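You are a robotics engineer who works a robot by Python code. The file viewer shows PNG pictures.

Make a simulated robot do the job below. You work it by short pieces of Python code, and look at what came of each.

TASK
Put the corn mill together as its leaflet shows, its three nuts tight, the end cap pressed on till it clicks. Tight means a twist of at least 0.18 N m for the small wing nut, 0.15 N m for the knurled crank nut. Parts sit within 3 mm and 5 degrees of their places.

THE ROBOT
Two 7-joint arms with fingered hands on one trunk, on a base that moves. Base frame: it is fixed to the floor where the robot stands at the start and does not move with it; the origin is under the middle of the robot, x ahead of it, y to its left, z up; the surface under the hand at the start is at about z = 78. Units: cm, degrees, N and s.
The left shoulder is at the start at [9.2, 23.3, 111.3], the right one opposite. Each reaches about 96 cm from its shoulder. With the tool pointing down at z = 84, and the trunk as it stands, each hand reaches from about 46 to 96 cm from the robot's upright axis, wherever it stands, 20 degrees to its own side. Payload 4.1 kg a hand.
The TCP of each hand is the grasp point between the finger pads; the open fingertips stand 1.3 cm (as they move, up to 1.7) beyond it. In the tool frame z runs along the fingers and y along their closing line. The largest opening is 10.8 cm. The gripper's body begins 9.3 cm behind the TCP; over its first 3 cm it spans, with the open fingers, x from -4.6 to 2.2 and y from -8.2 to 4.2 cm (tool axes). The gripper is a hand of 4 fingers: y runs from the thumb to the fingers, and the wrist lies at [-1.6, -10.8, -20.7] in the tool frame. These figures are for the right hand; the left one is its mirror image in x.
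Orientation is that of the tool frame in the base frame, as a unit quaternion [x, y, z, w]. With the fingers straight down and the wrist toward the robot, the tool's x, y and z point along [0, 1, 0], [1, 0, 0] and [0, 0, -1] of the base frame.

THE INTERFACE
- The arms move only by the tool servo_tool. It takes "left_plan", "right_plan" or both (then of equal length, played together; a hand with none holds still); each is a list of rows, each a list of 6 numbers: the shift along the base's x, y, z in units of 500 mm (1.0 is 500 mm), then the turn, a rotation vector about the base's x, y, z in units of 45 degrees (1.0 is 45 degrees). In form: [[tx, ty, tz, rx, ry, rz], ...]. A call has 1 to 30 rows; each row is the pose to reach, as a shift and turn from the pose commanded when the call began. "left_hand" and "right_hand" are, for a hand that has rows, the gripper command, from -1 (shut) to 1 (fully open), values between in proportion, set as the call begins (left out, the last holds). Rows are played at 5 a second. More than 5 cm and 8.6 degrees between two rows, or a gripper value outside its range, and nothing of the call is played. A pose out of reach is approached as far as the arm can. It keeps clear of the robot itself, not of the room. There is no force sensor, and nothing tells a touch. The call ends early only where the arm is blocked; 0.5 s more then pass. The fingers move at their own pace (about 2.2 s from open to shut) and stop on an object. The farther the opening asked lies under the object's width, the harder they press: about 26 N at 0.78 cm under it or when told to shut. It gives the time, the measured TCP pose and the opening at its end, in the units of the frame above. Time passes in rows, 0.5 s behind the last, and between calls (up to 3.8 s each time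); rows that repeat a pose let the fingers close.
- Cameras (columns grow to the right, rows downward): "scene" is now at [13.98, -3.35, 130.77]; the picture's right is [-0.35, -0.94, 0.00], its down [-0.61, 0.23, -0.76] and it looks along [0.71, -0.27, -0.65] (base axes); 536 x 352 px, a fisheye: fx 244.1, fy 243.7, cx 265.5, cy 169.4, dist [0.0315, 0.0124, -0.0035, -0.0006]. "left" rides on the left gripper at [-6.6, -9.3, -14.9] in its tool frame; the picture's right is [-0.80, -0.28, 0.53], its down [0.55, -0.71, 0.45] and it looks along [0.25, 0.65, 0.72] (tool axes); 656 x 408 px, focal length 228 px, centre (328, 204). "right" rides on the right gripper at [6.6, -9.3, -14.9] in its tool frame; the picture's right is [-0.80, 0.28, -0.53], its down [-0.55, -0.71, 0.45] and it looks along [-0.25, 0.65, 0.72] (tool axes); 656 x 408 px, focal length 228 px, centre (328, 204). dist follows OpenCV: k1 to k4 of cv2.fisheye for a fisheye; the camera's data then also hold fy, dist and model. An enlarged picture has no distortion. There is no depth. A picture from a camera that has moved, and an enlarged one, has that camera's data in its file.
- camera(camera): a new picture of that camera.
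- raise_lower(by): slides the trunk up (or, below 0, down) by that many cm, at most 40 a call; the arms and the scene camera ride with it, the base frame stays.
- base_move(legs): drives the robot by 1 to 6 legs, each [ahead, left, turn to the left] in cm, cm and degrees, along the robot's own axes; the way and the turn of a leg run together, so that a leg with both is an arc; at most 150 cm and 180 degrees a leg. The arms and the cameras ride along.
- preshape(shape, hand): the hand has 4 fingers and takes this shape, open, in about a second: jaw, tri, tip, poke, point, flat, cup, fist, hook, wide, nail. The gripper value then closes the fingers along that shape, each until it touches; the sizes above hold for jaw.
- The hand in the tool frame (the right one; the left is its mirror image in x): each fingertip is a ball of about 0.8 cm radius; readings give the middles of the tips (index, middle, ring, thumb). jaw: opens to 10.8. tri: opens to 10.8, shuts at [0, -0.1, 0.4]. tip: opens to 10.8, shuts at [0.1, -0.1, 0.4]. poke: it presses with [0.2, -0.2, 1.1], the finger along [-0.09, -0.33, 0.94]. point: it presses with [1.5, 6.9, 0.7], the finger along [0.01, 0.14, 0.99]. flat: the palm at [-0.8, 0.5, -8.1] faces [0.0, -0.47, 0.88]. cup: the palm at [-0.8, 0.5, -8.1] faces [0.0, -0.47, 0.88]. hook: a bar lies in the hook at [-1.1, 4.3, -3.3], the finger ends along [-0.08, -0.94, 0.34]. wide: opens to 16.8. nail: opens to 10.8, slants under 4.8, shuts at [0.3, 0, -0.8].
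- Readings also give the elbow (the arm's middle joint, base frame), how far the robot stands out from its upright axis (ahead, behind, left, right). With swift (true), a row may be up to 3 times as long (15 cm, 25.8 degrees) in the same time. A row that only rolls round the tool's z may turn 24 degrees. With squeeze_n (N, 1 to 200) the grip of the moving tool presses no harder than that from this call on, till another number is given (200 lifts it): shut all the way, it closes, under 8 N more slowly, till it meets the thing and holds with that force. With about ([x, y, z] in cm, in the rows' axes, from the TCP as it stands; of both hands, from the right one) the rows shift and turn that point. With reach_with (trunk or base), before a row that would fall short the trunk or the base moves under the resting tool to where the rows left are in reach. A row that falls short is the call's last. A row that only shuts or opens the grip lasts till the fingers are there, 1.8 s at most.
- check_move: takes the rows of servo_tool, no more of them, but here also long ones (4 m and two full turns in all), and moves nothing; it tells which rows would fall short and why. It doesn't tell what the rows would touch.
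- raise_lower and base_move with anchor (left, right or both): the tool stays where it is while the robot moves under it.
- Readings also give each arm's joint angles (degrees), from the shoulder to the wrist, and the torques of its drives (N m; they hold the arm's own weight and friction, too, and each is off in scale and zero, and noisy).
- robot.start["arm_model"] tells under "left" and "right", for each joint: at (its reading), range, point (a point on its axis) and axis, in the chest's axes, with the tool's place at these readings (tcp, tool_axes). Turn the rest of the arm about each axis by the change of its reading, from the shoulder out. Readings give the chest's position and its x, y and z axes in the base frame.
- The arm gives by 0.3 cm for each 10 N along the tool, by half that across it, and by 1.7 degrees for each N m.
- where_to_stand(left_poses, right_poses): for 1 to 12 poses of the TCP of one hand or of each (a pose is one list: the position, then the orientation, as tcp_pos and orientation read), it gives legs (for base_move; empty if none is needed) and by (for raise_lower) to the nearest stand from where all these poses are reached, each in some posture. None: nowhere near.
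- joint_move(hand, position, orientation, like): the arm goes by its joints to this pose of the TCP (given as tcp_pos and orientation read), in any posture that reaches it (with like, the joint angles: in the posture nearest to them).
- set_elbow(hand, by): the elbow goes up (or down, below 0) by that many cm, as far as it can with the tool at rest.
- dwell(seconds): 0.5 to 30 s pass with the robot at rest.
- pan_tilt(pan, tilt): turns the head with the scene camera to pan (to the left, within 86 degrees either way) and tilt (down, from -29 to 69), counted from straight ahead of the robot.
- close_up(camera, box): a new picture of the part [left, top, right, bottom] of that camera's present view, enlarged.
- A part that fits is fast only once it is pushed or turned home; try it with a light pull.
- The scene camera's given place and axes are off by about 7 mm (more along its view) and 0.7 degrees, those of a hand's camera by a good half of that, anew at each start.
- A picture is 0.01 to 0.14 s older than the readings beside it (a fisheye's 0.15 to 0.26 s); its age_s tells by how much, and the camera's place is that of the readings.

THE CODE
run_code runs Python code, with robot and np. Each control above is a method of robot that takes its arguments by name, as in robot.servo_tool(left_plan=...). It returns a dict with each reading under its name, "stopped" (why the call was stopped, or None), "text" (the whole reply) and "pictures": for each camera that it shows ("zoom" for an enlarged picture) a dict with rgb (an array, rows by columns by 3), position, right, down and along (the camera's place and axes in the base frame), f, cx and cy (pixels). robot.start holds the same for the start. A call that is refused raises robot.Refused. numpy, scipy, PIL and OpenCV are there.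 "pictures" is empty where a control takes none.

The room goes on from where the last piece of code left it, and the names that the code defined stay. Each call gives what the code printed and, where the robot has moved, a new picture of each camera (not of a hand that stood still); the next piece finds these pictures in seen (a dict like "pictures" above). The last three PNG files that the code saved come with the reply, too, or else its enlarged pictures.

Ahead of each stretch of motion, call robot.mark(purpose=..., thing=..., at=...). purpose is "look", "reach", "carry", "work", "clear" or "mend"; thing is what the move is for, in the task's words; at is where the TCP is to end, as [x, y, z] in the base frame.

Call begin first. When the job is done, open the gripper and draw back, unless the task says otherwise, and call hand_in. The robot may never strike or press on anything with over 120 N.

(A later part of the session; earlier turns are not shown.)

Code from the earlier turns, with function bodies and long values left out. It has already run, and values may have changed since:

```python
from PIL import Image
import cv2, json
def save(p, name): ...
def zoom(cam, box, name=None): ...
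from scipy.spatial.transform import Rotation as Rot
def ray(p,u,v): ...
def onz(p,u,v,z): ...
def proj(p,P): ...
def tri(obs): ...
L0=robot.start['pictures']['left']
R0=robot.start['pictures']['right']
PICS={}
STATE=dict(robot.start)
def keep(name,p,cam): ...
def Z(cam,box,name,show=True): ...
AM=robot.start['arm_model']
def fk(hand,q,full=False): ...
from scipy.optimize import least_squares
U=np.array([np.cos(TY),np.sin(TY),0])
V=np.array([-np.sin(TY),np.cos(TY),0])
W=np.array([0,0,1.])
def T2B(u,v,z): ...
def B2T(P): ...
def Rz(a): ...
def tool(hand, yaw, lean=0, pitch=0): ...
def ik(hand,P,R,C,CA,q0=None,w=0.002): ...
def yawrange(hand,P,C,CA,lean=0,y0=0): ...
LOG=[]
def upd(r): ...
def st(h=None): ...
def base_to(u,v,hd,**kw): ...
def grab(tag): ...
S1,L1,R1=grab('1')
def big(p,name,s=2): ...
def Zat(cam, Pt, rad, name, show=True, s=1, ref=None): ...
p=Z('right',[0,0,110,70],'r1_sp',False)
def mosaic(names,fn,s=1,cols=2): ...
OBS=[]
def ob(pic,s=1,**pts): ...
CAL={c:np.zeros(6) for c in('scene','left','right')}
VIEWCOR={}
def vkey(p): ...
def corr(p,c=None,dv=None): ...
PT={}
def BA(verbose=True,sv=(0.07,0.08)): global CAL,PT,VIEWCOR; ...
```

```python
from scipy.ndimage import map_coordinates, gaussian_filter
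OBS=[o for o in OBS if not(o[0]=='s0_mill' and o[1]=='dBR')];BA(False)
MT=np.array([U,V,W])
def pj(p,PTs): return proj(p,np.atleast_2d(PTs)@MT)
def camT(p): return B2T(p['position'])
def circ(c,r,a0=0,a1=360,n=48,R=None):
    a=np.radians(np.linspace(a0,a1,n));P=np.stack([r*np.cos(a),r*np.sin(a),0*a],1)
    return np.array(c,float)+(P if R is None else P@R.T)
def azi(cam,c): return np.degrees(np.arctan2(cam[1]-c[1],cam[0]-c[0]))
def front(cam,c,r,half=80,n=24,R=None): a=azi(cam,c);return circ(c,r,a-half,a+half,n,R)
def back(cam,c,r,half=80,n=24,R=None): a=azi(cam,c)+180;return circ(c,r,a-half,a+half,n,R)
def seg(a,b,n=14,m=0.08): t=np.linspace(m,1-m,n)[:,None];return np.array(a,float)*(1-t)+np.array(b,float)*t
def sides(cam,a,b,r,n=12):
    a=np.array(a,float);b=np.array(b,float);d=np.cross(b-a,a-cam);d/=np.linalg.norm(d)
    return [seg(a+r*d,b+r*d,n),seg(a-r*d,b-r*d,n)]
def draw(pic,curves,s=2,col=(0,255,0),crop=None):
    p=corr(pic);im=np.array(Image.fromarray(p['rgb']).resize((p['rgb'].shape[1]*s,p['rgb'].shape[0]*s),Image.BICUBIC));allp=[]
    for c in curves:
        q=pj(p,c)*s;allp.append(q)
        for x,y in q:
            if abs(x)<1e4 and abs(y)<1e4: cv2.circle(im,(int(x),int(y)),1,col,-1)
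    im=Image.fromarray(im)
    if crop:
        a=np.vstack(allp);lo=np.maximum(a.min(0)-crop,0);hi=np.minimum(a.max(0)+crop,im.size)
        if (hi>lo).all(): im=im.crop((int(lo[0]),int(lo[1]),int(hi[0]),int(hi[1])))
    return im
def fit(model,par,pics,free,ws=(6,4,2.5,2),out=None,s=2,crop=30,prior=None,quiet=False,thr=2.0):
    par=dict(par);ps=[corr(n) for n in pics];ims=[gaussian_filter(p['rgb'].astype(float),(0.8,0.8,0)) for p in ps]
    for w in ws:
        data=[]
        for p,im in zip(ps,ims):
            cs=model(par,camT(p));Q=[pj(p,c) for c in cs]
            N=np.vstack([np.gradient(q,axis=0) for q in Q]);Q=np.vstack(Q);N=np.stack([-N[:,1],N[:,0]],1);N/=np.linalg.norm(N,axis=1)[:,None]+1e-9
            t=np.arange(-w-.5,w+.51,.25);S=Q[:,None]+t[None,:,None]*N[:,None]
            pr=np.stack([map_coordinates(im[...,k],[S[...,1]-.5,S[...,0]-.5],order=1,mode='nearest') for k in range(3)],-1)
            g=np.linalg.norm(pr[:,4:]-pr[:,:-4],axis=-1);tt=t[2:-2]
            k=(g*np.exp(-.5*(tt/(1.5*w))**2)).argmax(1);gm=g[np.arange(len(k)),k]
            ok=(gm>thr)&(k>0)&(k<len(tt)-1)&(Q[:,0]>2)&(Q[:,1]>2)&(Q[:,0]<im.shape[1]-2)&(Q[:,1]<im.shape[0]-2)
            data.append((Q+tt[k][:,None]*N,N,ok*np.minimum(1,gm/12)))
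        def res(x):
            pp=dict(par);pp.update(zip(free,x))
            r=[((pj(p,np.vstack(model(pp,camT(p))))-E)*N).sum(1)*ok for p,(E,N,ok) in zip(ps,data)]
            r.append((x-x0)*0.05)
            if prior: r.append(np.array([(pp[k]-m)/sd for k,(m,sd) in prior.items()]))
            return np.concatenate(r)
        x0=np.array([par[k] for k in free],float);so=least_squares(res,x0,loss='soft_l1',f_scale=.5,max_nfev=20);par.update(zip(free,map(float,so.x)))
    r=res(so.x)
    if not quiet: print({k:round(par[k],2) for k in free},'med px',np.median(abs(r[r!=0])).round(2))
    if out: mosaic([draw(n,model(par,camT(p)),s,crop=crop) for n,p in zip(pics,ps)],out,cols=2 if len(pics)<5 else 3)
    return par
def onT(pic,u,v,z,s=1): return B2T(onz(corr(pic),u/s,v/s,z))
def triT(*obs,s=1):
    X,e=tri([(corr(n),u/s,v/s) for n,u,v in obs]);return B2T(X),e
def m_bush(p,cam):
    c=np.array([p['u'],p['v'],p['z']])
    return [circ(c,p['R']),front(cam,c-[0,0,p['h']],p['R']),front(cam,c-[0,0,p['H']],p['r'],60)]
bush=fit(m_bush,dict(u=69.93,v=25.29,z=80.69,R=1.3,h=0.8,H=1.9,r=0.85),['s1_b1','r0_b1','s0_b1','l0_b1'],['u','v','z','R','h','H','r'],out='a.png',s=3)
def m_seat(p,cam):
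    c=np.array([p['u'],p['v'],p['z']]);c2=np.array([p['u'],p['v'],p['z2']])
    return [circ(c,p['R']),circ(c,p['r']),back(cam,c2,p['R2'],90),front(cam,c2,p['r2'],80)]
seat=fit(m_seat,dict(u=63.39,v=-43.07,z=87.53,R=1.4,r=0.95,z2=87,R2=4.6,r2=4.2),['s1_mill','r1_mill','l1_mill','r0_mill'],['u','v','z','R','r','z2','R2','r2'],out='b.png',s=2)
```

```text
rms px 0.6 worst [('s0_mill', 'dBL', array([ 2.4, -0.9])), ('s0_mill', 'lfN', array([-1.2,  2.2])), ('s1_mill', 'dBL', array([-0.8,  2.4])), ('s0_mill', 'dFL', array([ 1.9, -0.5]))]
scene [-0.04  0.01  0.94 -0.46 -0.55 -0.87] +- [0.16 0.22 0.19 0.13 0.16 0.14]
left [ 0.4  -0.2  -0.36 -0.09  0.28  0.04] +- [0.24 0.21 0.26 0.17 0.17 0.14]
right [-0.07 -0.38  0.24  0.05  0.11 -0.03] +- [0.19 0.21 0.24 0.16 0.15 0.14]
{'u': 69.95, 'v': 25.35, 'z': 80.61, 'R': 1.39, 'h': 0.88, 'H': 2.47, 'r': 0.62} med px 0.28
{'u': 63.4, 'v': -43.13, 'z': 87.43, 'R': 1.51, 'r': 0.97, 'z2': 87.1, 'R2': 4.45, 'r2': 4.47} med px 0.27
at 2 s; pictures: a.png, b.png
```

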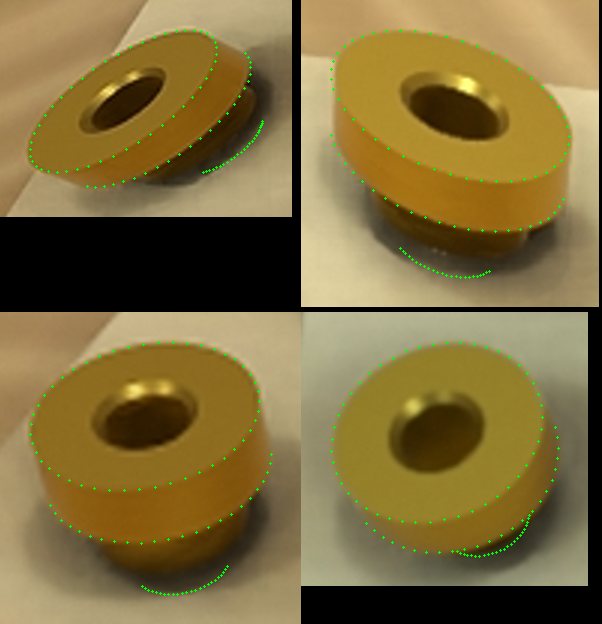

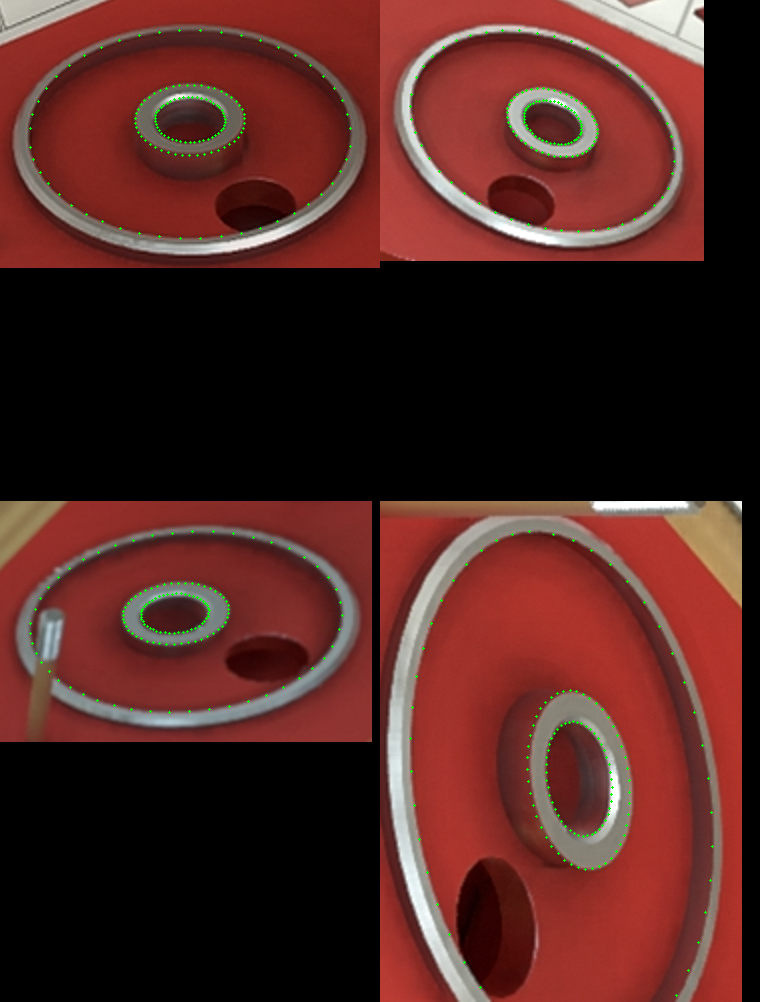

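```python
from scipy.spatial.transform import Slerp
def pose(h): return B2T(STATE[h+'_tcp_pos']),Rot.from_quat(STATE[h+'_orientation']).as_matrix()
CMD={h:pose(h) for h in('left','right')}
def g_of(w): return float(np.clip(2*w/10.8-1,-1,1))
def path(P0,R0,wps,v=4.0,wv=7.5,round_=4.0,vend=None,nmin=1):
    # wps: list of (P,R); returns sampled poses, corners rounded, eased at both ends
    Ps=[np.array(P0,float)];Rs=[R0]
    for P,R in wps: Ps.append(Ps[-1] if P is None else np.array(P,float));Rs.append(Rs[-1] if R is None else R)
    Ps=np.array(Ps);RR=Rot.from_matrix(np.array(Rs))
    d=np.maximum(np.maximum(np.linalg.norm(np.diff(Ps,axis=0),axis=1)/v,np.degrees((RR[1:]*RR[:-1].inv()).magnitude())/wv),1e-4)
    T=np.r_[0,np.cumsum(d)];sl=Slerp(T,RR)
    def at(t):
        P=np.array([np.interp(t,T,Ps[:,k]) for k in range(3)])
        for i in range(1,len(T)-1):
            b=min(round_/v,d[i-1]/2,d[i]/2)
            if abs(t-T[i])<b:
                s=(t-T[i]+b)/(2*b);A=Ps[i]-(Ps[i]-Ps[i-1])*b/d[i-1];B=Ps[i]+(Ps[i+1]-Ps[i])*b/d[i]
                P=(1-s)**2*A+2*s*(1-s)*Ps[i]+s*s*B
        return P,sl(min(max(t,0),T[-1])).as_matrix()
    n=max(nmin,int(np.ceil(T[-1])))
    while True:
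        w=np.minimum(1,np.minimum((np.arange(n)+1)/2.5,(n-np.arange(n))/3.0))
        if w.sum()>=T[-1]-1e-6: break
        n+=1
    return [at(t) for t in np.cumsum(w)/w.sum()*T[-1]]
def rows_of(ps,P0,R0):
    return [[*map(float,((P-P0)@MT)/50),*map(float,np.degrees(Rot.from_matrix(R@R0.T).as_rotvec())/45)] for P,R in ps]
def show(h):
    P,R=pose(h);Pc,Rc=CMD[h]
    print(h,'t',STATE['clock'],'T',P,'err',P-Pc,np.degrees(Rot.from_matrix(MT@R@Rc.T@MT.T).as_rotvec()),'w',STATE[h+'_width'],'tips',STATE[h+'_fingertips'],'q',STATE[h+'_joint angles'])
def play(plans,grip={},verbose=True,**kw):
    n=max(len(p) for p in plans.values());plans={h:p+[p[-1]]*(n-len(p)) for h,p in plans.items()}
    k=int(np.ceil(n/30));m=int(np.ceil(n/k));i=0
    while i<n:
        j=min(n,i+m)
        while any(np.degrees(Rot.from_matrix(R@CMD[h][1].T).magnitude())>170 for h,p in plans.items() for P,R in p[i:j]): j-=1
        a={h+'_plan':rows_of(p[i:j],*CMD[h]) for h,p in plans.items()}
        if i==0: a.update({h+'_hand':g_of(w) for h,w in grip.items() if w is not None})
        r=upd(robot.servo_tool(**a,**kw));LOG.append((STATE['clock'],{h:pose(h) for h in plans}))
        for h,p in plans.items(): CMD[h]=p[j-1]
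        if r.get('stopped') or 'short' in r['text']:
            print(r['text'][:600])
            for h in plans: CMD[h]=pose(h)
            break
        i=j
    if verbose:
        for h in plans: show(h)
    return r
def go(h,wps,w=None,v=4.0,wv=7.5,round_=4.0,nmin=1,hold=0,**kw):
    ps=path(*CMD[h],wps,v,wv,round_,nmin=nmin);ps+= [ps[-1]]*hold
    return play({h:ps},{h:w},**kw)
def chk(h,wps,start=None):
    P0,R0=CMD[h];ps=path(P0,R0,wps,v=8,wv=15)[:30]
    r=robot.check_move(**{h+'_plan':rows_of(ps,P0,R0)});print(r['text'][:700])
def mark(purpose,thing,P): robot.mark(purpose=purpose,thing=thing,at=[round(float(x),2) for x in T2B(*P)])
def tipsT(h):
    P,R=pose(h);return P+(np.array(STATE[h+'_fingertips'])@R.T)@MT.T
Rb=tool('left',20);Pb=np.array([69.95,25.35,80.6])
wps=[([66,5,103],tool('left',5)),(Pb+[0,0,5],Rb)]
chk('left',wps)
mark('reach','brass bush',Pb)
r=upd(robot.preshape(shape='tri',hand='left'));show('left')
r=go('left',wps,w=4.6);print(r['text']);print(tipsT('left'))
```

```text
every row is in reach
left fingertips at the last pose, as now bent (base frame): [[80.5, -3.1, 85.3], [80.5, -1.2, 85.3], [80.7, 0.6, 85.7], [68.3, -1.2, 85.5]]
left t 3.1 T [ 64.85 -14.35 107.32] err [ 0.13 -0.13  0.07] [ 0.  0. -0.] w 10.55 tips [[-1.01, 6.09, 0.37], [1.07, 6.07, 0.42], [2.65, -0.76, -5.39], [0.7, -6.04, 0.11]] q [85.7, 51.2, -52.1, 130.0, 70.6, -105.2, 90.0]
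left t 7.1 T [69.92 25.39 85.73] err [-0.03  0.04  0.13] [-0.16  0.2   0.2 ] w 4.74 tips [[-0.85, 3.03, 0.4], [0.99, 3.03, 0.38], [2.74, -0.7, -6.09], [0.26, -3.18, 0.15]] q [39.9, 100.8, -61.0, 134.8, 42.6, -66.6, 100.1]
clock: 7.1
left_tcp_pos: [74.36, -2.0, 85.73]
left_orientation: [0.715, 0.699, -0.002, -0.001]
left_width: 4.74
left_shape: tri
left_fingertips: [[-0.85, 3.03, 0.4], [0.99, 3.03, 0.38], [2.74, -0.7, -6.09], [0.26, -3.18, 0.15]]
left_joint angles: [39.9, 100.8, -61.0, 134.8, 42.6, -66.6, 100.1]
left_joint torques: [10.74, 17.25, 7.99, -0.56, -1.57, -0.2, 0.25]
left_elbow: [52.45, 30.83, 116.53]
right_tcp_pos: [19.36, -65.82, 105.38]
right_orientation: [0.893, 0.451, 0.0, -0.001]
right_width: 10.76
right_shape: jaw
right_fingertips: [[0.9, 6.16, 0.37], [-1.02, 6.26, 0.43], [-2.81, 6.17, 0.01], [-0.68, -6.13, 0.19]]
right_joint angles: [24.2, 90.8, 11.7, 123.0, -93.0, 89.6, -140.3]
right_joint torques: [7.64, 16.21, 3.75, -3.62, 0.22, -0.92, 0.16]
right_elbow: [-19.91, -68.71, 112.4]
left joints allow a turn about the tool's z of: [50.0, -80.0]
trunk travel left (down, up): [-60.0, 34.0]
robot x, y, heading: [5.07, -9.99, -36.3]
stands out: [57.1, 28.9, 69.1, 68.8]
chest position: [5.03, -10.2, 109.09]
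chest axes: [[0.8049, -0.5934, -0.0024], [0.5934, 0.8049, -0.0001], [0.002, -0.0014, 1.0]]
head pan, tilt: [-20.5, 40.1]
[[73.05 25.64 85.32]
 [72.42 27.37 85.34]
 [68.34 27.74 91.82]
 [66.84 24.54 85.59]]
at 7 s; pictures: scene, left
```

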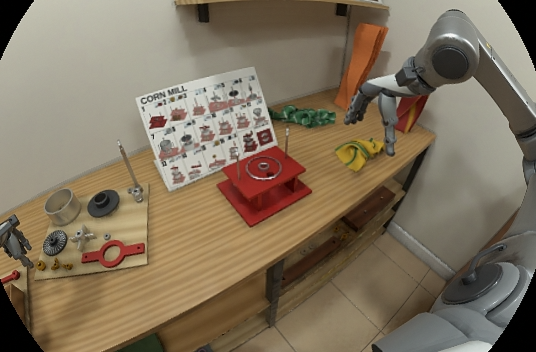

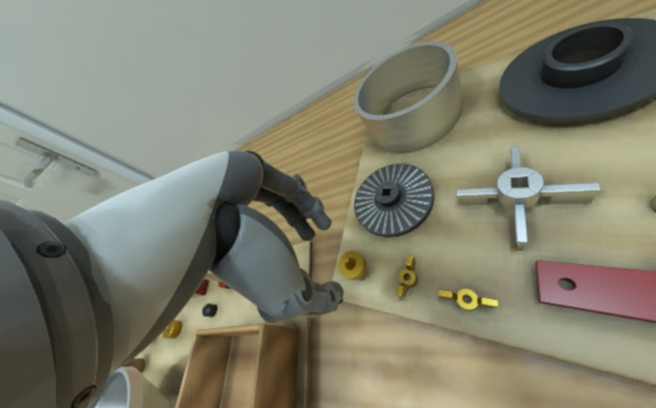

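```python
S2,L2,R2=grab('2')
for p in (S1,S2,R1,R2,L2): print(p['cam'],p['position'],np.round(p['along'],4).tolist())
for h,p in(('left',L2),('right',R2),('left',L1),('right',R1),('left',L0),('right',R0)):
    s=PICS[[k for k in PICS if PICS[k]['rgb'] is p['rgb']][0]]['state'];R=Rot.from_quat(s[h+'_orientation']).as_matrix();print(h,R.T@(p['position']-s[h+'_tcp_pos']),np.round(R.T@p['along'],4).tolist(),np.round(R.T@p['right'],4).tolist())
p=Z('left',[300,200,510,330],'l2_a',False);big(p,'a.png')
p=Z('left',[345,130,620,320],'l2_b',False);big(p,'b.png')
p=Z('left',[95,270,310,408],'l2_c',False);big(p,'c.png')
```

```text
scene [ 14.05 -21.03 130.77] [0.4151, -0.6396, -0.647]
scene [ 14.01 -20.89 130.63] [0.4158, -0.6399, -0.6463]
right [ 15.64 -54.98 120.31] [0.3728, -0.5861, -0.7194]
right [ 15.69 -54.99 120.29] [0.3728, -0.5856, -0.7198]
left [ 65.    -8.4  100.54] [0.6534, 0.2319, -0.7206]
left [ -6.63  -9.28 -14.76] [0.2477, 0.651, 0.7175] [-0.7978, -0.2833, 0.5323]
right [  6.55  -9.41 -14.89] [-0.2507, 0.6489, 0.7184] [-0.7975, 0.2824, -0.5332]
left [ -6.38  -9.3  -14.99] [0.2482, 0.6494, 0.7188] [-0.7989, -0.2824, 0.531]
right [  6.56  -9.42 -14.74] [-0.2486, 0.6503, 0.7179] [-0.798, 0.2826, -0.5324]
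left [ -6.52  -9.34 -14.85] [0.2479, 0.6499, 0.7184] [-0.7982, -0.2833, 0.5317]
right [  6.69  -9.29 -14.79] [-0.249, 0.6495, 0.7184] [-0.7986, 0.282, -0.5317]
at 7 s; pictures: a.png, b.png, c.png
```

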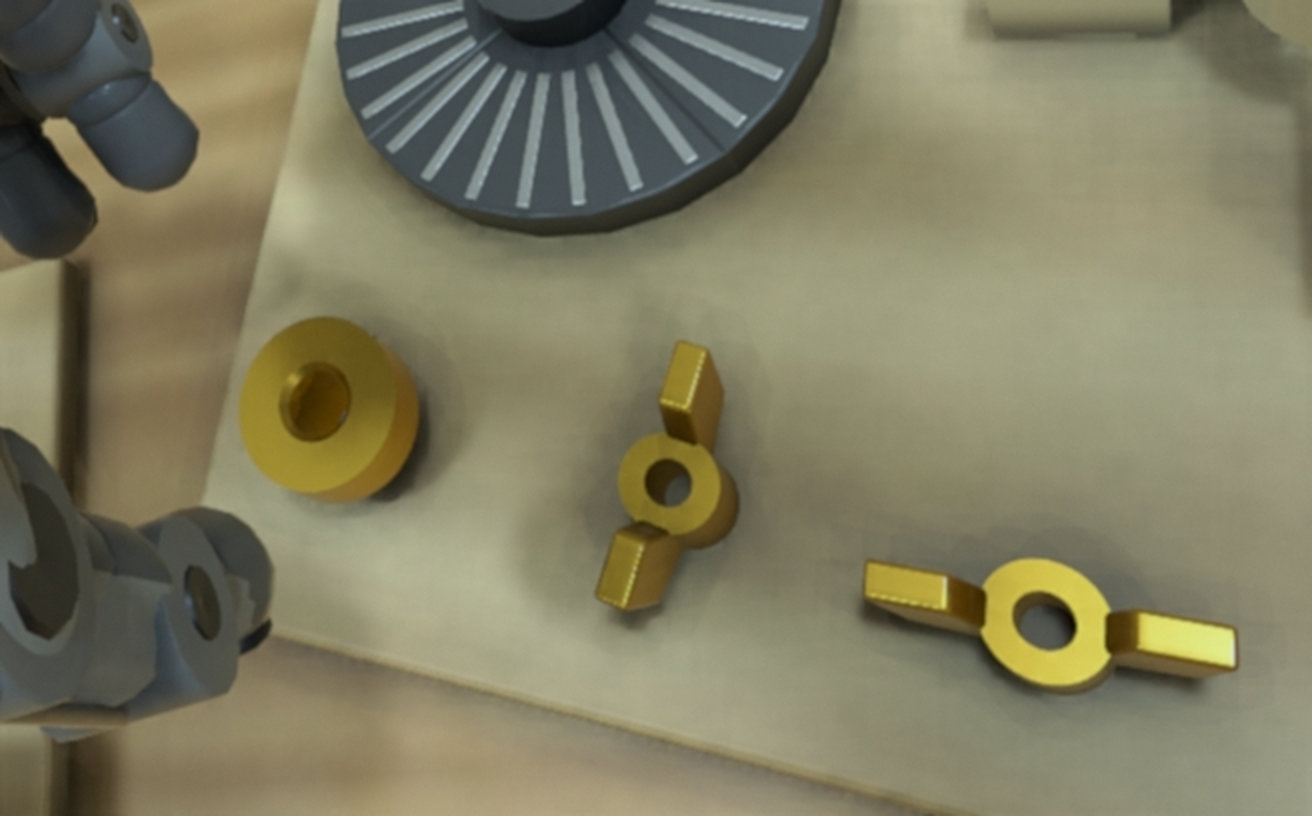

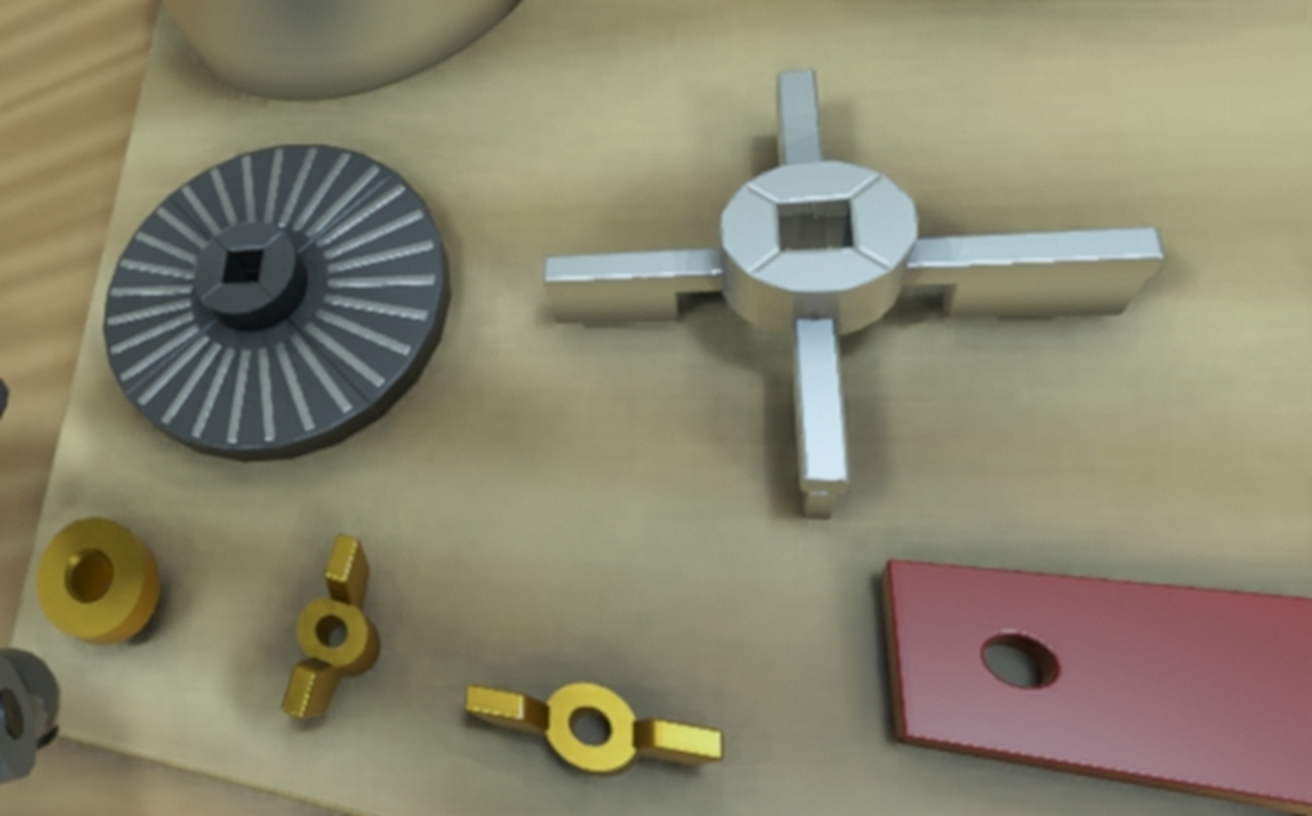

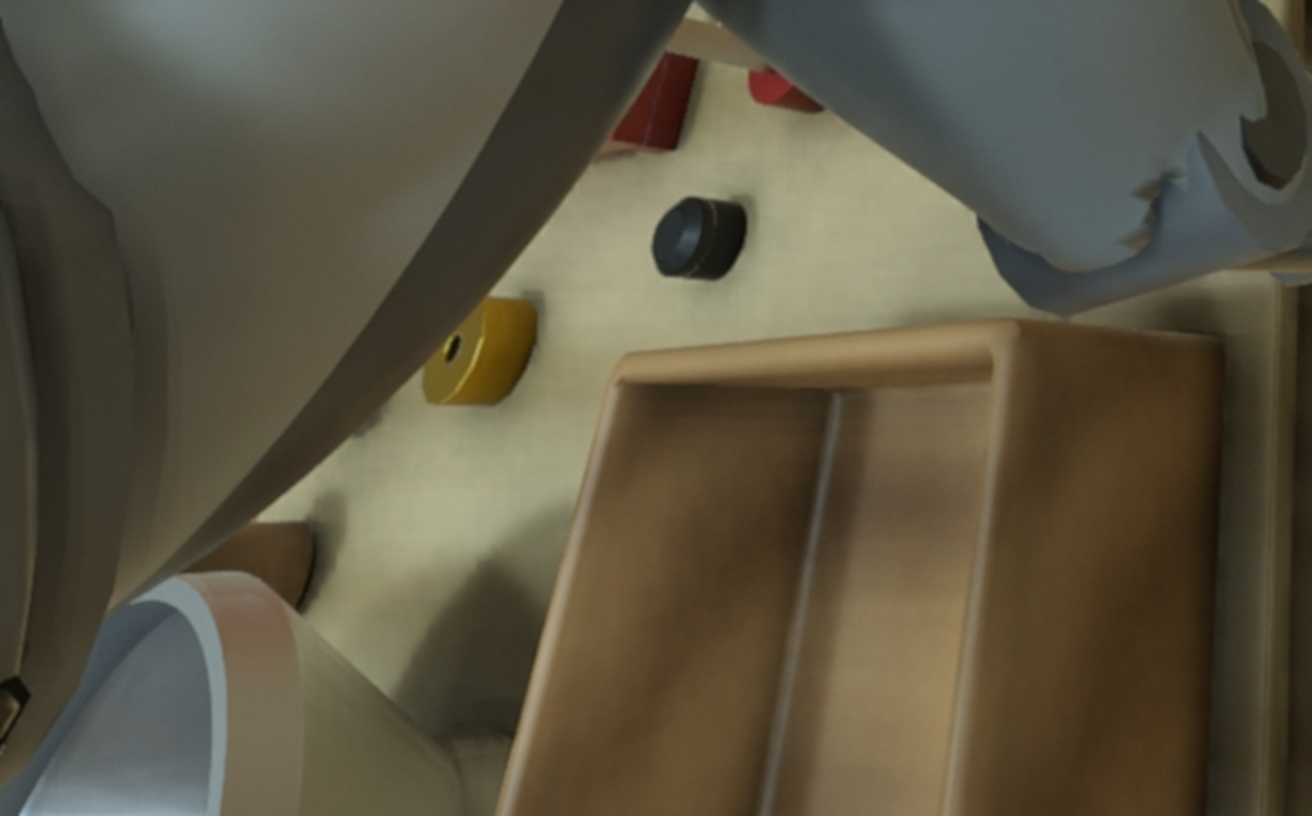

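```python
ob('l2_a',2,bush=(315,402),wnA=(668,483),wnB=(1044,621))
ob('l2_b',2,bush=(89,576),wnA=(331,631),wnB=(589,725),lburr=(243,266),sweep=(815,224),clL=(1020,660))
Z('left',[480,0,656,140],'l2_d',False);Z('left',[345,30,480,160],'l2_e',False)
BA()
bush=fit(m_bush,dict(bush,u=PT['bush'][0],v=PT['bush'][1],z=PT['bush'][2]-.05,H=1.9,r=0.85),['s1_b1','r0_b1','s0_b1','l2_a'],['u','v','z','R','h'])
```

```text
rms px 0.58 worst [('s0_mill', 'dBL', array([ 2.4, -0.9])), ('s1_mill', 'dBL', array([-0.7,  2.4])), ('s0_mill', 'lfN', array([-1. ,  2.1])), ('s0_mill', 'dFL', array([ 1.8, -0.6]))]
scene [-0.14 -0.03  0.94 -0.39 -0.57 -0.86] +- [0.14 0.22 0.19 0.13 0.14 0.13]
left [ 0.26 -0.24 -0.23  0.03  0.19  0.03] +- [0.21 0.19 0.23 0.14 0.14 0.13]
right [-0.01 -0.49  0.37  0.1   0.19 -0.01] +- [0.19 0.19 0.22 0.14 0.14 0.13]
('left', np.float64(43.75), np.float64(-36.59), np.float64(122.25)) [ 0.05 -0.06 -0.01  0.03  0.04  0.02]
('left', np.float64(47.17), np.float64(1.5), np.float64(122.11)) [-0.04 -0.    0.02 -0.02 -0.03 -0.06]
('left', np.float64(65.0), np.float64(-8.4), np.float64(100.54)) [ 0.    0.05 -0.02 -0.01  0.01  0.04]
('right', np.float64(15.64), np.float64(-54.98), np.float64(120.31)) [-0.02 -0.   -0.02  0.02 -0.06  0.02]
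('right', np.float64(35.5), np.float64(-29.63), np.float64(120.18)) [ 0.02 -0.02  0.03 -0.01  0.08 -0.02]
('scene', np.float64(13.98), np.float64(-3.35), np.float64(130.77)) [-0.   -0.03 -0.01 -0.02 -0.05 -0.06]
('scene', np.float64(14.05), np.float64(-21.03), np.float64(130.77)) [0.   0.03 0.02 0.01 0.04 0.04]
auger [80.02 -8.87 82.6 ] [0.26 0.23 0.27]
bush [70.38 25.6  80.46] [0.25 0.22 0.27]
clL [67.01 10.52 79.45] [0.23 0.2  0.27]
clR [62.49 -4.48 79.57] [0.22 0.19 0.28]
dBL [ 70.5  -33.54  86.18] [0.25 0.23 0.29]
dBR [ 70.78 -52.35  86.48] [0.27 0.29 0.31]
dFL [ 56.61 -33.9   86.27] [0.21 0.2  0.28]
dFR [ 56.95 -52.86  86.4 ] [0.23 0.27 0.31]
lburr [77.28 20.9  80.6 ] [0.27 0.23 0.27]
lfBL [ 78.55 -18.41  78.35] [0.27 0.23 0.29]
lfBR [ 79.6  -60.37  78.46] [0.31 0.37 0.35]
lfN [ 81.64 -55.96  82.35] [0.31 0.35 0.33]
seat [ 63.75 -43.17  87.4 ] [0.23 0.24 0.29]
sp1 [71.07  3.47 79.42] [0.25 0.21 0.28]
sp2 [85.64 -6.9  79.38] [0.28 0.24 0.28]
sptip [83.77 -9.7  98.13] [0.31 0.24 0.27]
stL [ 63.62 -35.39  96.68] [0.23 0.21 0.26]
stR [ 63.93 -50.97  96.7 ] [0.24 0.26 0.27]
sweep [73.77 10.8  81.86] [0.25 0.21 0.27]
wnA [68.64 20.53 79.67] [0.24 0.21 0.27]
wnB [66.51 16.43 79.71] [0.23 0.2  0.27]
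{'u': 70.4, 'v': 25.64, 'z': 80.39, 'R': 1.4, 'h': 0.89} med px 0.25
at 7 s; pictures: 054_zoom.png, 055_zoom.png
```

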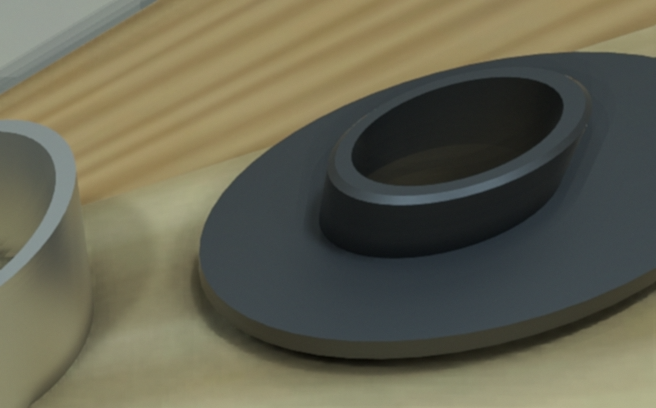

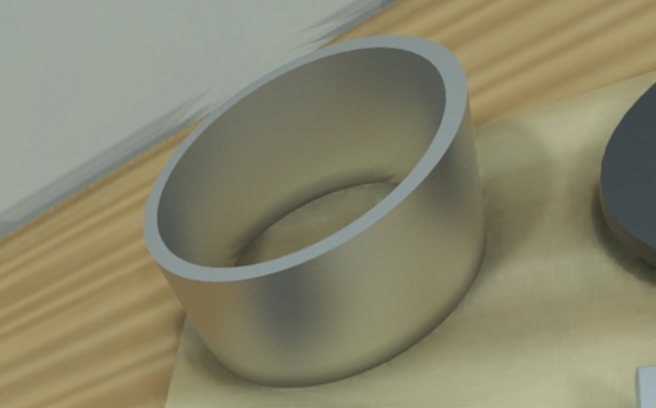

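```python
def ballring(cam,c,r,n=36):
    d=c-cam;d/=np.linalg.norm(d);a=np.cross(d,[0,0,1.]);a/=np.linalg.norm(a);b=np.cross(d,a);t=np.linspace(0,2*np.pi,n)[:,None]
    return c+r*(np.cos(t)*a+np.sin(t)*b)
Z('left',[275,185,365,325],'l2_f',False);Z('scene',[0,205,50,275],'s2_f',False)
tp=tipsT('left')
mosaic([draw(n,[ballring(camT(corr(n)),t,0.8) for t in tp[[0,1,3]]],2,crop=90) for n in('l2_f','s2_f')],'a.png')
print(PICS['l2_f']['f'])
```

```text
664.1
at 7 s; pictures: a.png
```

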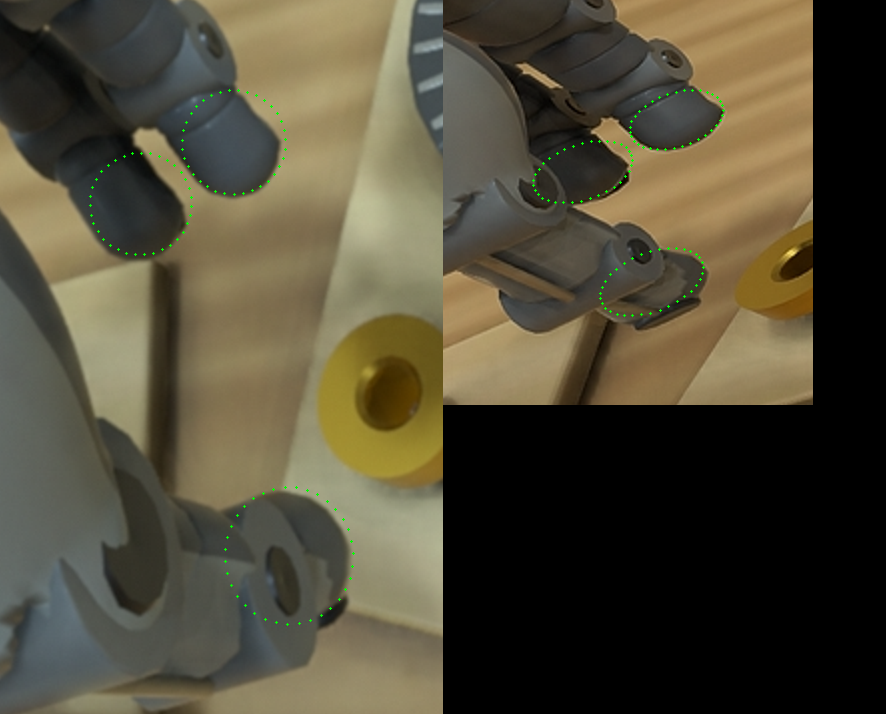

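```python
def tcp_for(Pobj,R,off): return np.array(Pobj,float)-MT@(R@np.array(off,float))
Pg=tcp_for([70.4,25.64,79.95],Rb,[0.1,0.03,0.27])
mark('reach','brass bush',Pg)
go('left',[(Pg+[0,0,2.2],Rb),(Pg,Rb)],v=1.8)
def shut(h,n=10,w=0): return play({h:[CMD[h]]},{h:w},squeeze_n=n)
r=shut('left',10)
Z('left',[280,190,380,300],'l3_f',False);big(PICS['l3_f'],'a.png')
```

```text
left t 8.5 T [70.38 25.55 80.42] err [-0.02  0.02  0.2 ] [-0.16  0.2   0.2 ] w 4.74 tips [[-0.85, 3.03, 0.4], [0.99, 3.03, 0.38], [2.74, -0.7, -6.09], [0.26, -3.18, 0.15]] q [35.1, 95.8, -63.2, 131.0, 34.5, -64.9, 102.8]
left t 10.2 T [70.38 25.56 80.44] err [-0.03  0.03  0.22] [-0.16  0.2   0.2 ] w 1.94 tips [[-1.01, 1.67, 0.38], [0.91, 1.18, 0.49], [2.74, -0.7, -6.09], [0.16, -2.43, 0.43]] q [35.1, 95.9, -63.2, 131.0, 34.6, -64.9, 102.8]
at 10 s; pictures: scene, left, a.png
```

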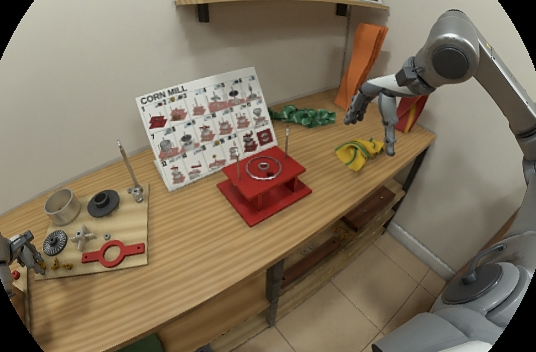

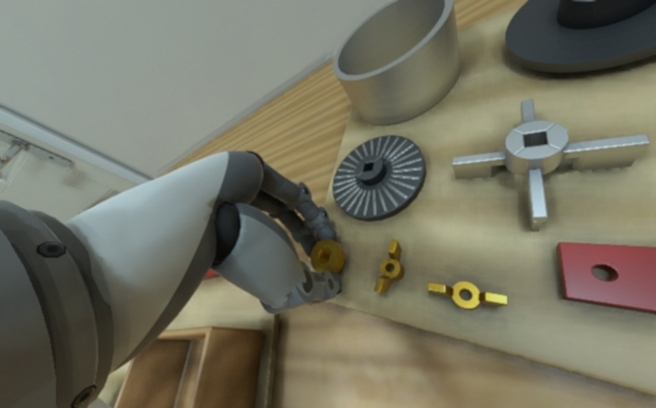

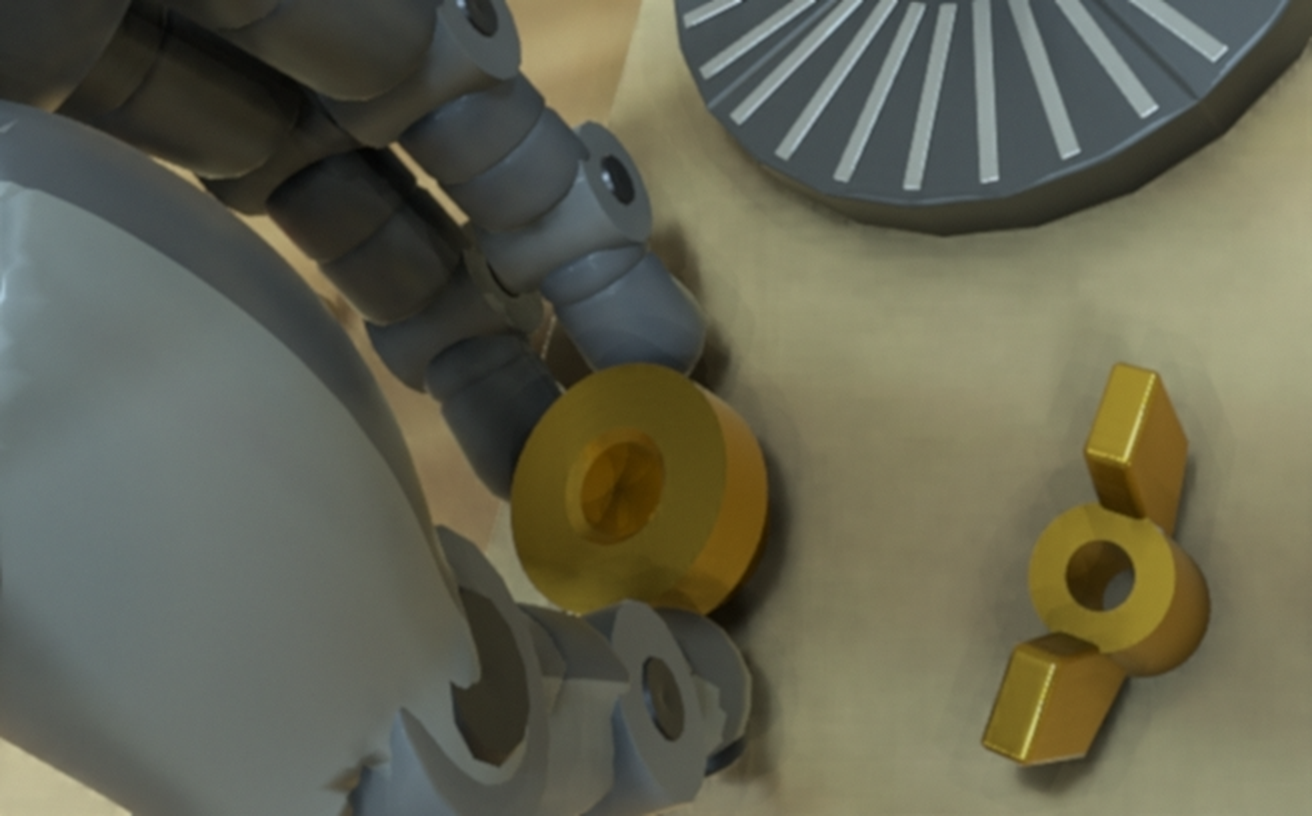

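```python
def Rt(p): return Rot.from_euler('xy',[p.get('a',0),p.get('b',0)],degrees=True).as_matrix()@Rz(p.get('yaw',0))
def m_bush2(p,cam):
    c=np.array([p['u'],p['v'],p['z']]);R=Rt(p);n=R[:,2]
    return [circ(c,1.40,R=R),front(cam,c-0.89*n,1.40,R=R),circ(c,0.63,R=R,n=24)]
Z('scene',[20,245,60,285],'s3_f',False)
print(onT('l3_f',616,487,80.39,2))
c=onT('l3_f',616,487,80.39,2)
b2=fit(m_bush2,dict(u=c[0],v=c[1],z=80.39,a=0,b=0),['l3_f','s3_f'],['u','v','z','a','b'],out='a.png',s=2)
def inhand(h,P,use='meas'):
    P0,R0=pose(h) if use=='meas' else CMD[h];return R0.T@((np.array(P)-P0)@MT)
print(inhand('left',[b2['u'],b2['v'],b2['z']]))
```

```text
[70.15 25.57 80.39]
{'u': 70.11, 'v': 25.51, 'z': 80.52, 'a': 0.04, 'b': -1.23} med px 0.29
[ 0.04 -0.27 -0.07]
at 10 s; pictures: a.png
```

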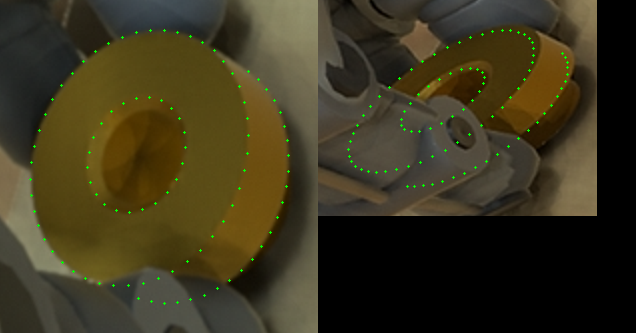

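```python
tp=tipsT('left');print(tp)
Z('left',[295,215,365,290],'l3_g',False)
mosaic([draw(n,[ballring(camT(corr(n)),t,0.8) for t in tp[[0,1,3]]],2,crop=110) for n in('l3_g','s3_f')],'a.png')
```

```text
[[72.29 25.19 80.05]
 [71.17 26.82 79.94]
 [68.8  27.91 86.53]
 [68.04 24.87 80.02]]
at 10 s; pictures: a.png
```

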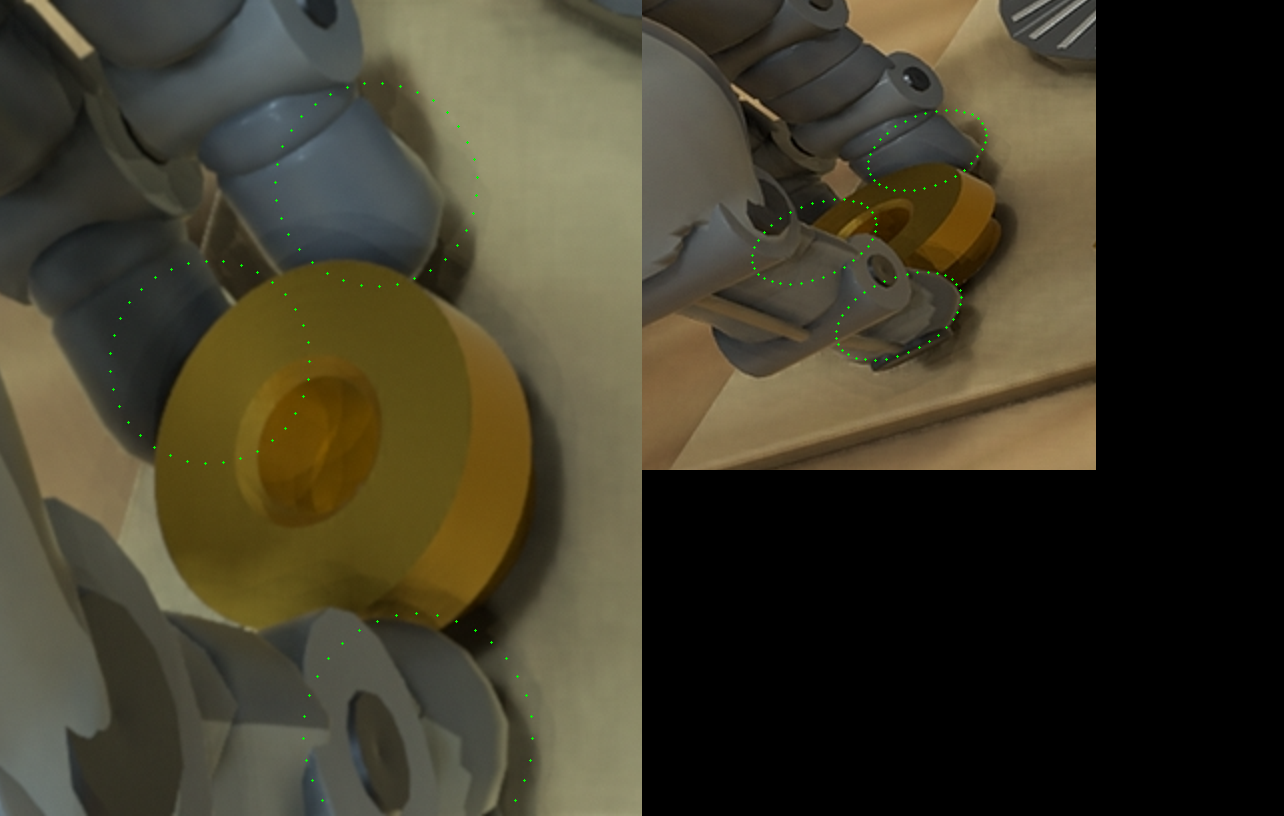

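```python
def nomcam(h):
    s=1 if h=='right' else -1
    al=np.array([-0.2487*s,0.6497,0.7183]);ri=np.array([-0.798,0.2826*s,-0.5322*s]);al/=np.linalg.norm(al);ri-=al*(ri@al);ri/=np.linalg.norm(ri)
    return np.array([6.58*s,-9.32,-14.86]),np.array([ri,np.cross(al,ri),al]).T
def campose(h,P,R):
    t,Rc=nomcam(h);Rw=R@Rc
    return dict(position=P@MT+R@t,right=Rw[:,0],down=Rw[:,1],along=Rw[:,2],f=227.9,cx=328.,cy=204.,cam=h)
Cc=np.array(STATE['chest position']);CAc=np.array(STATE['chest axes']).T
from matplotlib.path import Path as MP
```

```text
Traceback (most recent call last):
  File "code23", line 10, in <module>
    from matplotlib.path import Path as MP
ModuleNotFoundError: No module named 'matplotlib'
at 10 s; pictures: none, as the robot has not moved
```

```python
occ=np.array([(420,140),(385,150),(322,195),(345,250),(290,350),(300,365),(500,408),(656,408),(656,195)],np.float32)
camgoal=np.array([51,-68,110.])
keyp=np.array([[63.7,-43.2,86],[63.7,-43.2,116],[63.7,-35,97],[63.7,-51,97],[56,-43,80],[63.7,-54,113]])
res=[]
for yaw in range(-10,51,10):
  for lean in range(0,61,15):
    for pitch in range(0,46,15):
        R=tool('right',yaw,lean,pitch);P=camgoal-MT@(R@nomcam('right')[0]);q=pj(campose('right',P,R),keyp)
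        mg=min(q[:,0].min(),q[:,1].min(),408-q[:,1].max(),min(-cv2.pointPolygonTest(occ,(float(a),float(b)),True) for a,b in q))
        if mg<5: continue
        qq,e=ik('right',P@MT,R,Cc,CAc,STATE['right_joint angles'])
        if e<0.1: res.append((round(mg),yaw,lean,pitch,P.round(1),qq.round(0),round(float(abs(qq-STATE['right_joint angles']).max()))))
for r in sorted(res,key=lambda r:-r[0])[:22]: print(r)
print('yellow',onT('S1',338,150,79),onT('S1',358,170,78),onT('S1',382,145,80),'green',onT('S1',272,118,79),onT('S1',332,124,78))
```

```text
(11, 50, 0, 30, array([ 66. , -60.4, 101.8]), array([ 111.,   72., -130.,   66., -160.,  -62.,  -96.]), 152)
yellow [ 64.34 -76.87  79.  ] [ 53.17 -75.39  78.  ] [ 55.83 -93.91  80.  ] green [ 96.89 -70.42  79.  ] [ 80.02 -90.75  78.  ]
at 10 s; pictures: none, as the robot has not moved
```

```python
def ik2(hand,P,R,q0,Cc=None,CAc=None,wq=0.004):
    Cc=np.array(STATE['chest position']) if Cc is None else Cc;CAc=np.array(STATE['chest axes']).T if CAc is None else CAc
    lo,hi=np.array(AM[hand]['range']).T;Pl=CAc.T@(np.array(P)@MT-Cc);Rl=CAc.T@R;q0=np.clip(np.array(q0,float),lo+4,hi-4)
    def f(q):
        p,r=fk(hand,q);return np.r_[Pl-p,20*Rot.from_matrix(Rl@r.T).as_rotvec(),wq*(q-q0)]
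    s=least_squares(f,q0,bounds=(lo+3,hi-3),max_nfev=40);return s.x,np.linalg.norm(s.fun[:6])
res=[]
keyp=np.array([[63.7,-43.2,86],[63.7,-43.2,112],[63.7,-35,97],[63.7,-51,97]])
for cg in ([49,-68,112.],[45,-64,112.]):
 for yaw in range(-10,51,10):
  for lean in range(0,61,15):
    for pitch in range(0,46,15):
        R=tool('right',yaw,lean,pitch);P=np.array(cg)-MT@(R@nomcam('right')[0]);q=pj(campose('right',P,R),keyp)
        mg=min(q[:,0].min(),q[:,1].min(),408-q[:,1].max(),min(-cv2.pointPolygonTest(occ,(float(a),float(b)),True) for a,b in q))
        if mg<20: continue
        qq,e=ik2('right',P,R,STATE['right_joint angles'])
        res.append((round(mg),yaw,lean,pitch,P.round(1),qq.round(0),round(float(e),2),round(float(abs(qq-STATE['right_joint angles']).max()))))
for r in sorted(res,key=lambda r:r[-1]+100*r[-2])[:22]: print(r)
```

```text
(46, -10, 45, 0, array([ 55.2, -59.9,  96.8]), array([  22.,   59.,   10.,   86.,  -83.,   78., -166.]), 0.0, 37)
(23, -10, 60, 0, array([ 55.8, -56.2,  98.9]), array([  21.,   53.,   12.,   87.,  -77.,   76., -160.]), 0.0, 38)
(46, -10, 60, 0, array([ 59.8, -60.2,  98.9]), array([  29.,   52.,   10.,   73.,  -78.,   79., -167.]), 0.0, 50)
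(37, 0, 60, 0, array([ 58.3, -58.4,  98.9]), array([  34.,   42.,   23.,   71.,  -90.,   98., -169.]), 0.61, 52)
(84, 30, 0, 45, array([ 63.1, -61.1, 108.1]), array([ 108.,   94., -112.,   90., -161.,  -34.,  -93.]), 0.04, 124)
(85, 40, 0, 45, array([ 62.3, -58.1, 108.1]), array([ 107.,   92., -111.,   88., -161.,  -44.,  -94.]), 0.03, 134)
(29, 0, 45, 0, array([ 54.3, -58.1,  96.8]), array([  27.,   50.,   18.,   84.,  -90.,   94., -169.]), 0.99, 41)
(80, 40, 0, 45, array([ 66.3, -62.1, 108.1]), array([ 101.,   84., -108.,   73., -161.,  -52.,  -93.]), 0.03, 141)
(41, 50, 0, 45, array([ 61. , -55.1, 108.1]), array([ 106.,   89., -111.,   86., -161.,  -54.,  -95.]), 0.03, 143)
(46, 40, 0, 30, array([ 65.1, -63.1, 103.8]), array([ 117.,   78., -134.,   72., -161.,  -53.,  -91.]), 0.02, 145)
(81, 50, 0, 30, array([ 64. , -60.4, 103.8]), array([ 115.,   75., -132.,   70., -161.,  -62.,  -95.]), 0.02, 151)
(91, 50, 0, 45, array([ 65. , -59.1, 108.1]), array([ 101.,   82., -108.,   70., -161.,  -62.,  -93.]), 0.02, 151)
(48, 50, 0, 30, array([ 60. , -56.4, 103.8]), array([ 125.,   81., -139.,   85., -161.,  -54.,  -96.]), 0.02, 151)
(74, 40, 0, 30, array([ 61.1, -59.1, 103.8]), array([ 127.,   83., -141.,   87., -161.,  -45.,  -93.]), 0.02, 153)
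(51, 30, 0, 30, array([ 61.7, -61.9, 103.8]), array([ 130.,   85., -144.,   89., -161.,  -36.,  -90.]), 0.06, 156)
(78, -10, 45, 15, array([ 58.7, -60.5,  99.8]), array([  24.,   52.,   17.,   88.,  -90.,   74., -169.]), 1.54, 39)
(38, -10, 60, 15, array([ 62.9, -60.7, 101.7]), array([  32.,   42.,   22.,   77.,  -90.,   80., -169.]), 2.24, 49)
(48, 0, 45, 0, array([ 58.3, -62.1,  96.8]), array([  32.,   53.,   12.,   76.,  -90.,   90., -169.]), 3.07, 47)
(43, 0, 45, 15, array([ 57.9, -58.1,  99.8]), array([  27.,   49.,   18.,   89.,  -90.,   82., -169.]), 3.25, 42)
(34, -10, 45, 15, array([ 62.7, -64.5,  99.8]), array([  29.,   55.,   10.,   79.,  -90.,   70., -169.]), 3.31, 44)
(20, 0, 60, 15, array([ 61.4, -58.4, 101.7]), array([  35.,   39.,   25.,   76.,  -90.,   89., -169.]), 3.45, 52)
(46, -10, 45, 30, array([ 61.4, -61. , 103.5]), array([  23.,   54.,   15.,   92.,  -90.,   59., -169.]), 3.71, 37)
at 10 s; pictures: none, as the robot has not moved
```

```python
# hand pictures get their pose from the tool pose and the fixed mount (less noise than the pose in the file)
def bestpose(h,p=None):
    P,R=pose(h)
    if p is None: p=robot.camera(camera=h)['pictures'][h]
    t,Rc=nomcam(h);P2=B2T(p['position']-R@t)
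    return (P+P2)/2,R
def keep(name,p,cam):
    q=dict(p);q['cam']=cam;q['state']={k:v for k,v in STATE.items() if k not in('pictures','text','arm_model')}
    if cam!='scene':
        P,R=bestpose(cam,p);c=campose(cam,P,R);q.update({k:c[k] for k in('position','right','down','along')});q['tool']=(P,R);q['cmd']=CMD[cam]
    PICS[name]=q;return q
seat=fit(m_seat,dict(seat,u=PT['seat'][0],v=PT['seat'][1],z=PT['seat'][2]-.1,z2=PT['seat'][2]-.43),['s1_mill','r1_mill','l1_mill','r0_mill'],['u','v','z','R','r','z2','R2','r2'])
Robs=tool('right',-15,50);Pobs=np.array([48,-68,112.])-MT@(Robs@nomcam('right')[0]);print(Pobs,pj(campose('right',Pobs,Robs),keyp))
chk('right',[(Pobs,Robs)])
Rm=tool('left',-20);off=np.array([0.0,-0.3,-0.07])
Ph=tcp_for([seat['u'],seat['v'],seat['z']+0.89+1.0+0.6],Rm,off)
wl=[(CMD['left'][0]+[0,0,8],None),([66,-25,102],tool('left',-15)),([Ph[0],Ph[1],102],Rm),(Ph,Rm)]
chk('left',wl)
```

```text
{'u': 63.74, 'v': -43.22, 'z': 87.3, 'R': 1.52, 'r': 0.98, 'z2': 86.97, 'R2': 4.47, 'r2': 4.49} med px 0.26
[ 58.85 -63.5   97.41] [[217.26 285.35]
 [  8.24 115.76]
 [107.77 249.51]
 [219.7  230.11]]
every row is in reach
right fingertips at the last pose, as now bent (base frame): [[36.8, -83.5, 97.9], [36.2, -84.5, 96.4], [35.3, -85.7, 95.3], [26.3, -77.2, 96.7]]
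every row is in reach
left fingertips at the last pose, as now bent (base frame): [[44.2, -65.6, 89.5], [45.2, -63.9, 89.4], [45.0, -61.3, 95.9], [42.0, -62.1, 89.5]]
at 10 s; pictures: scene
```

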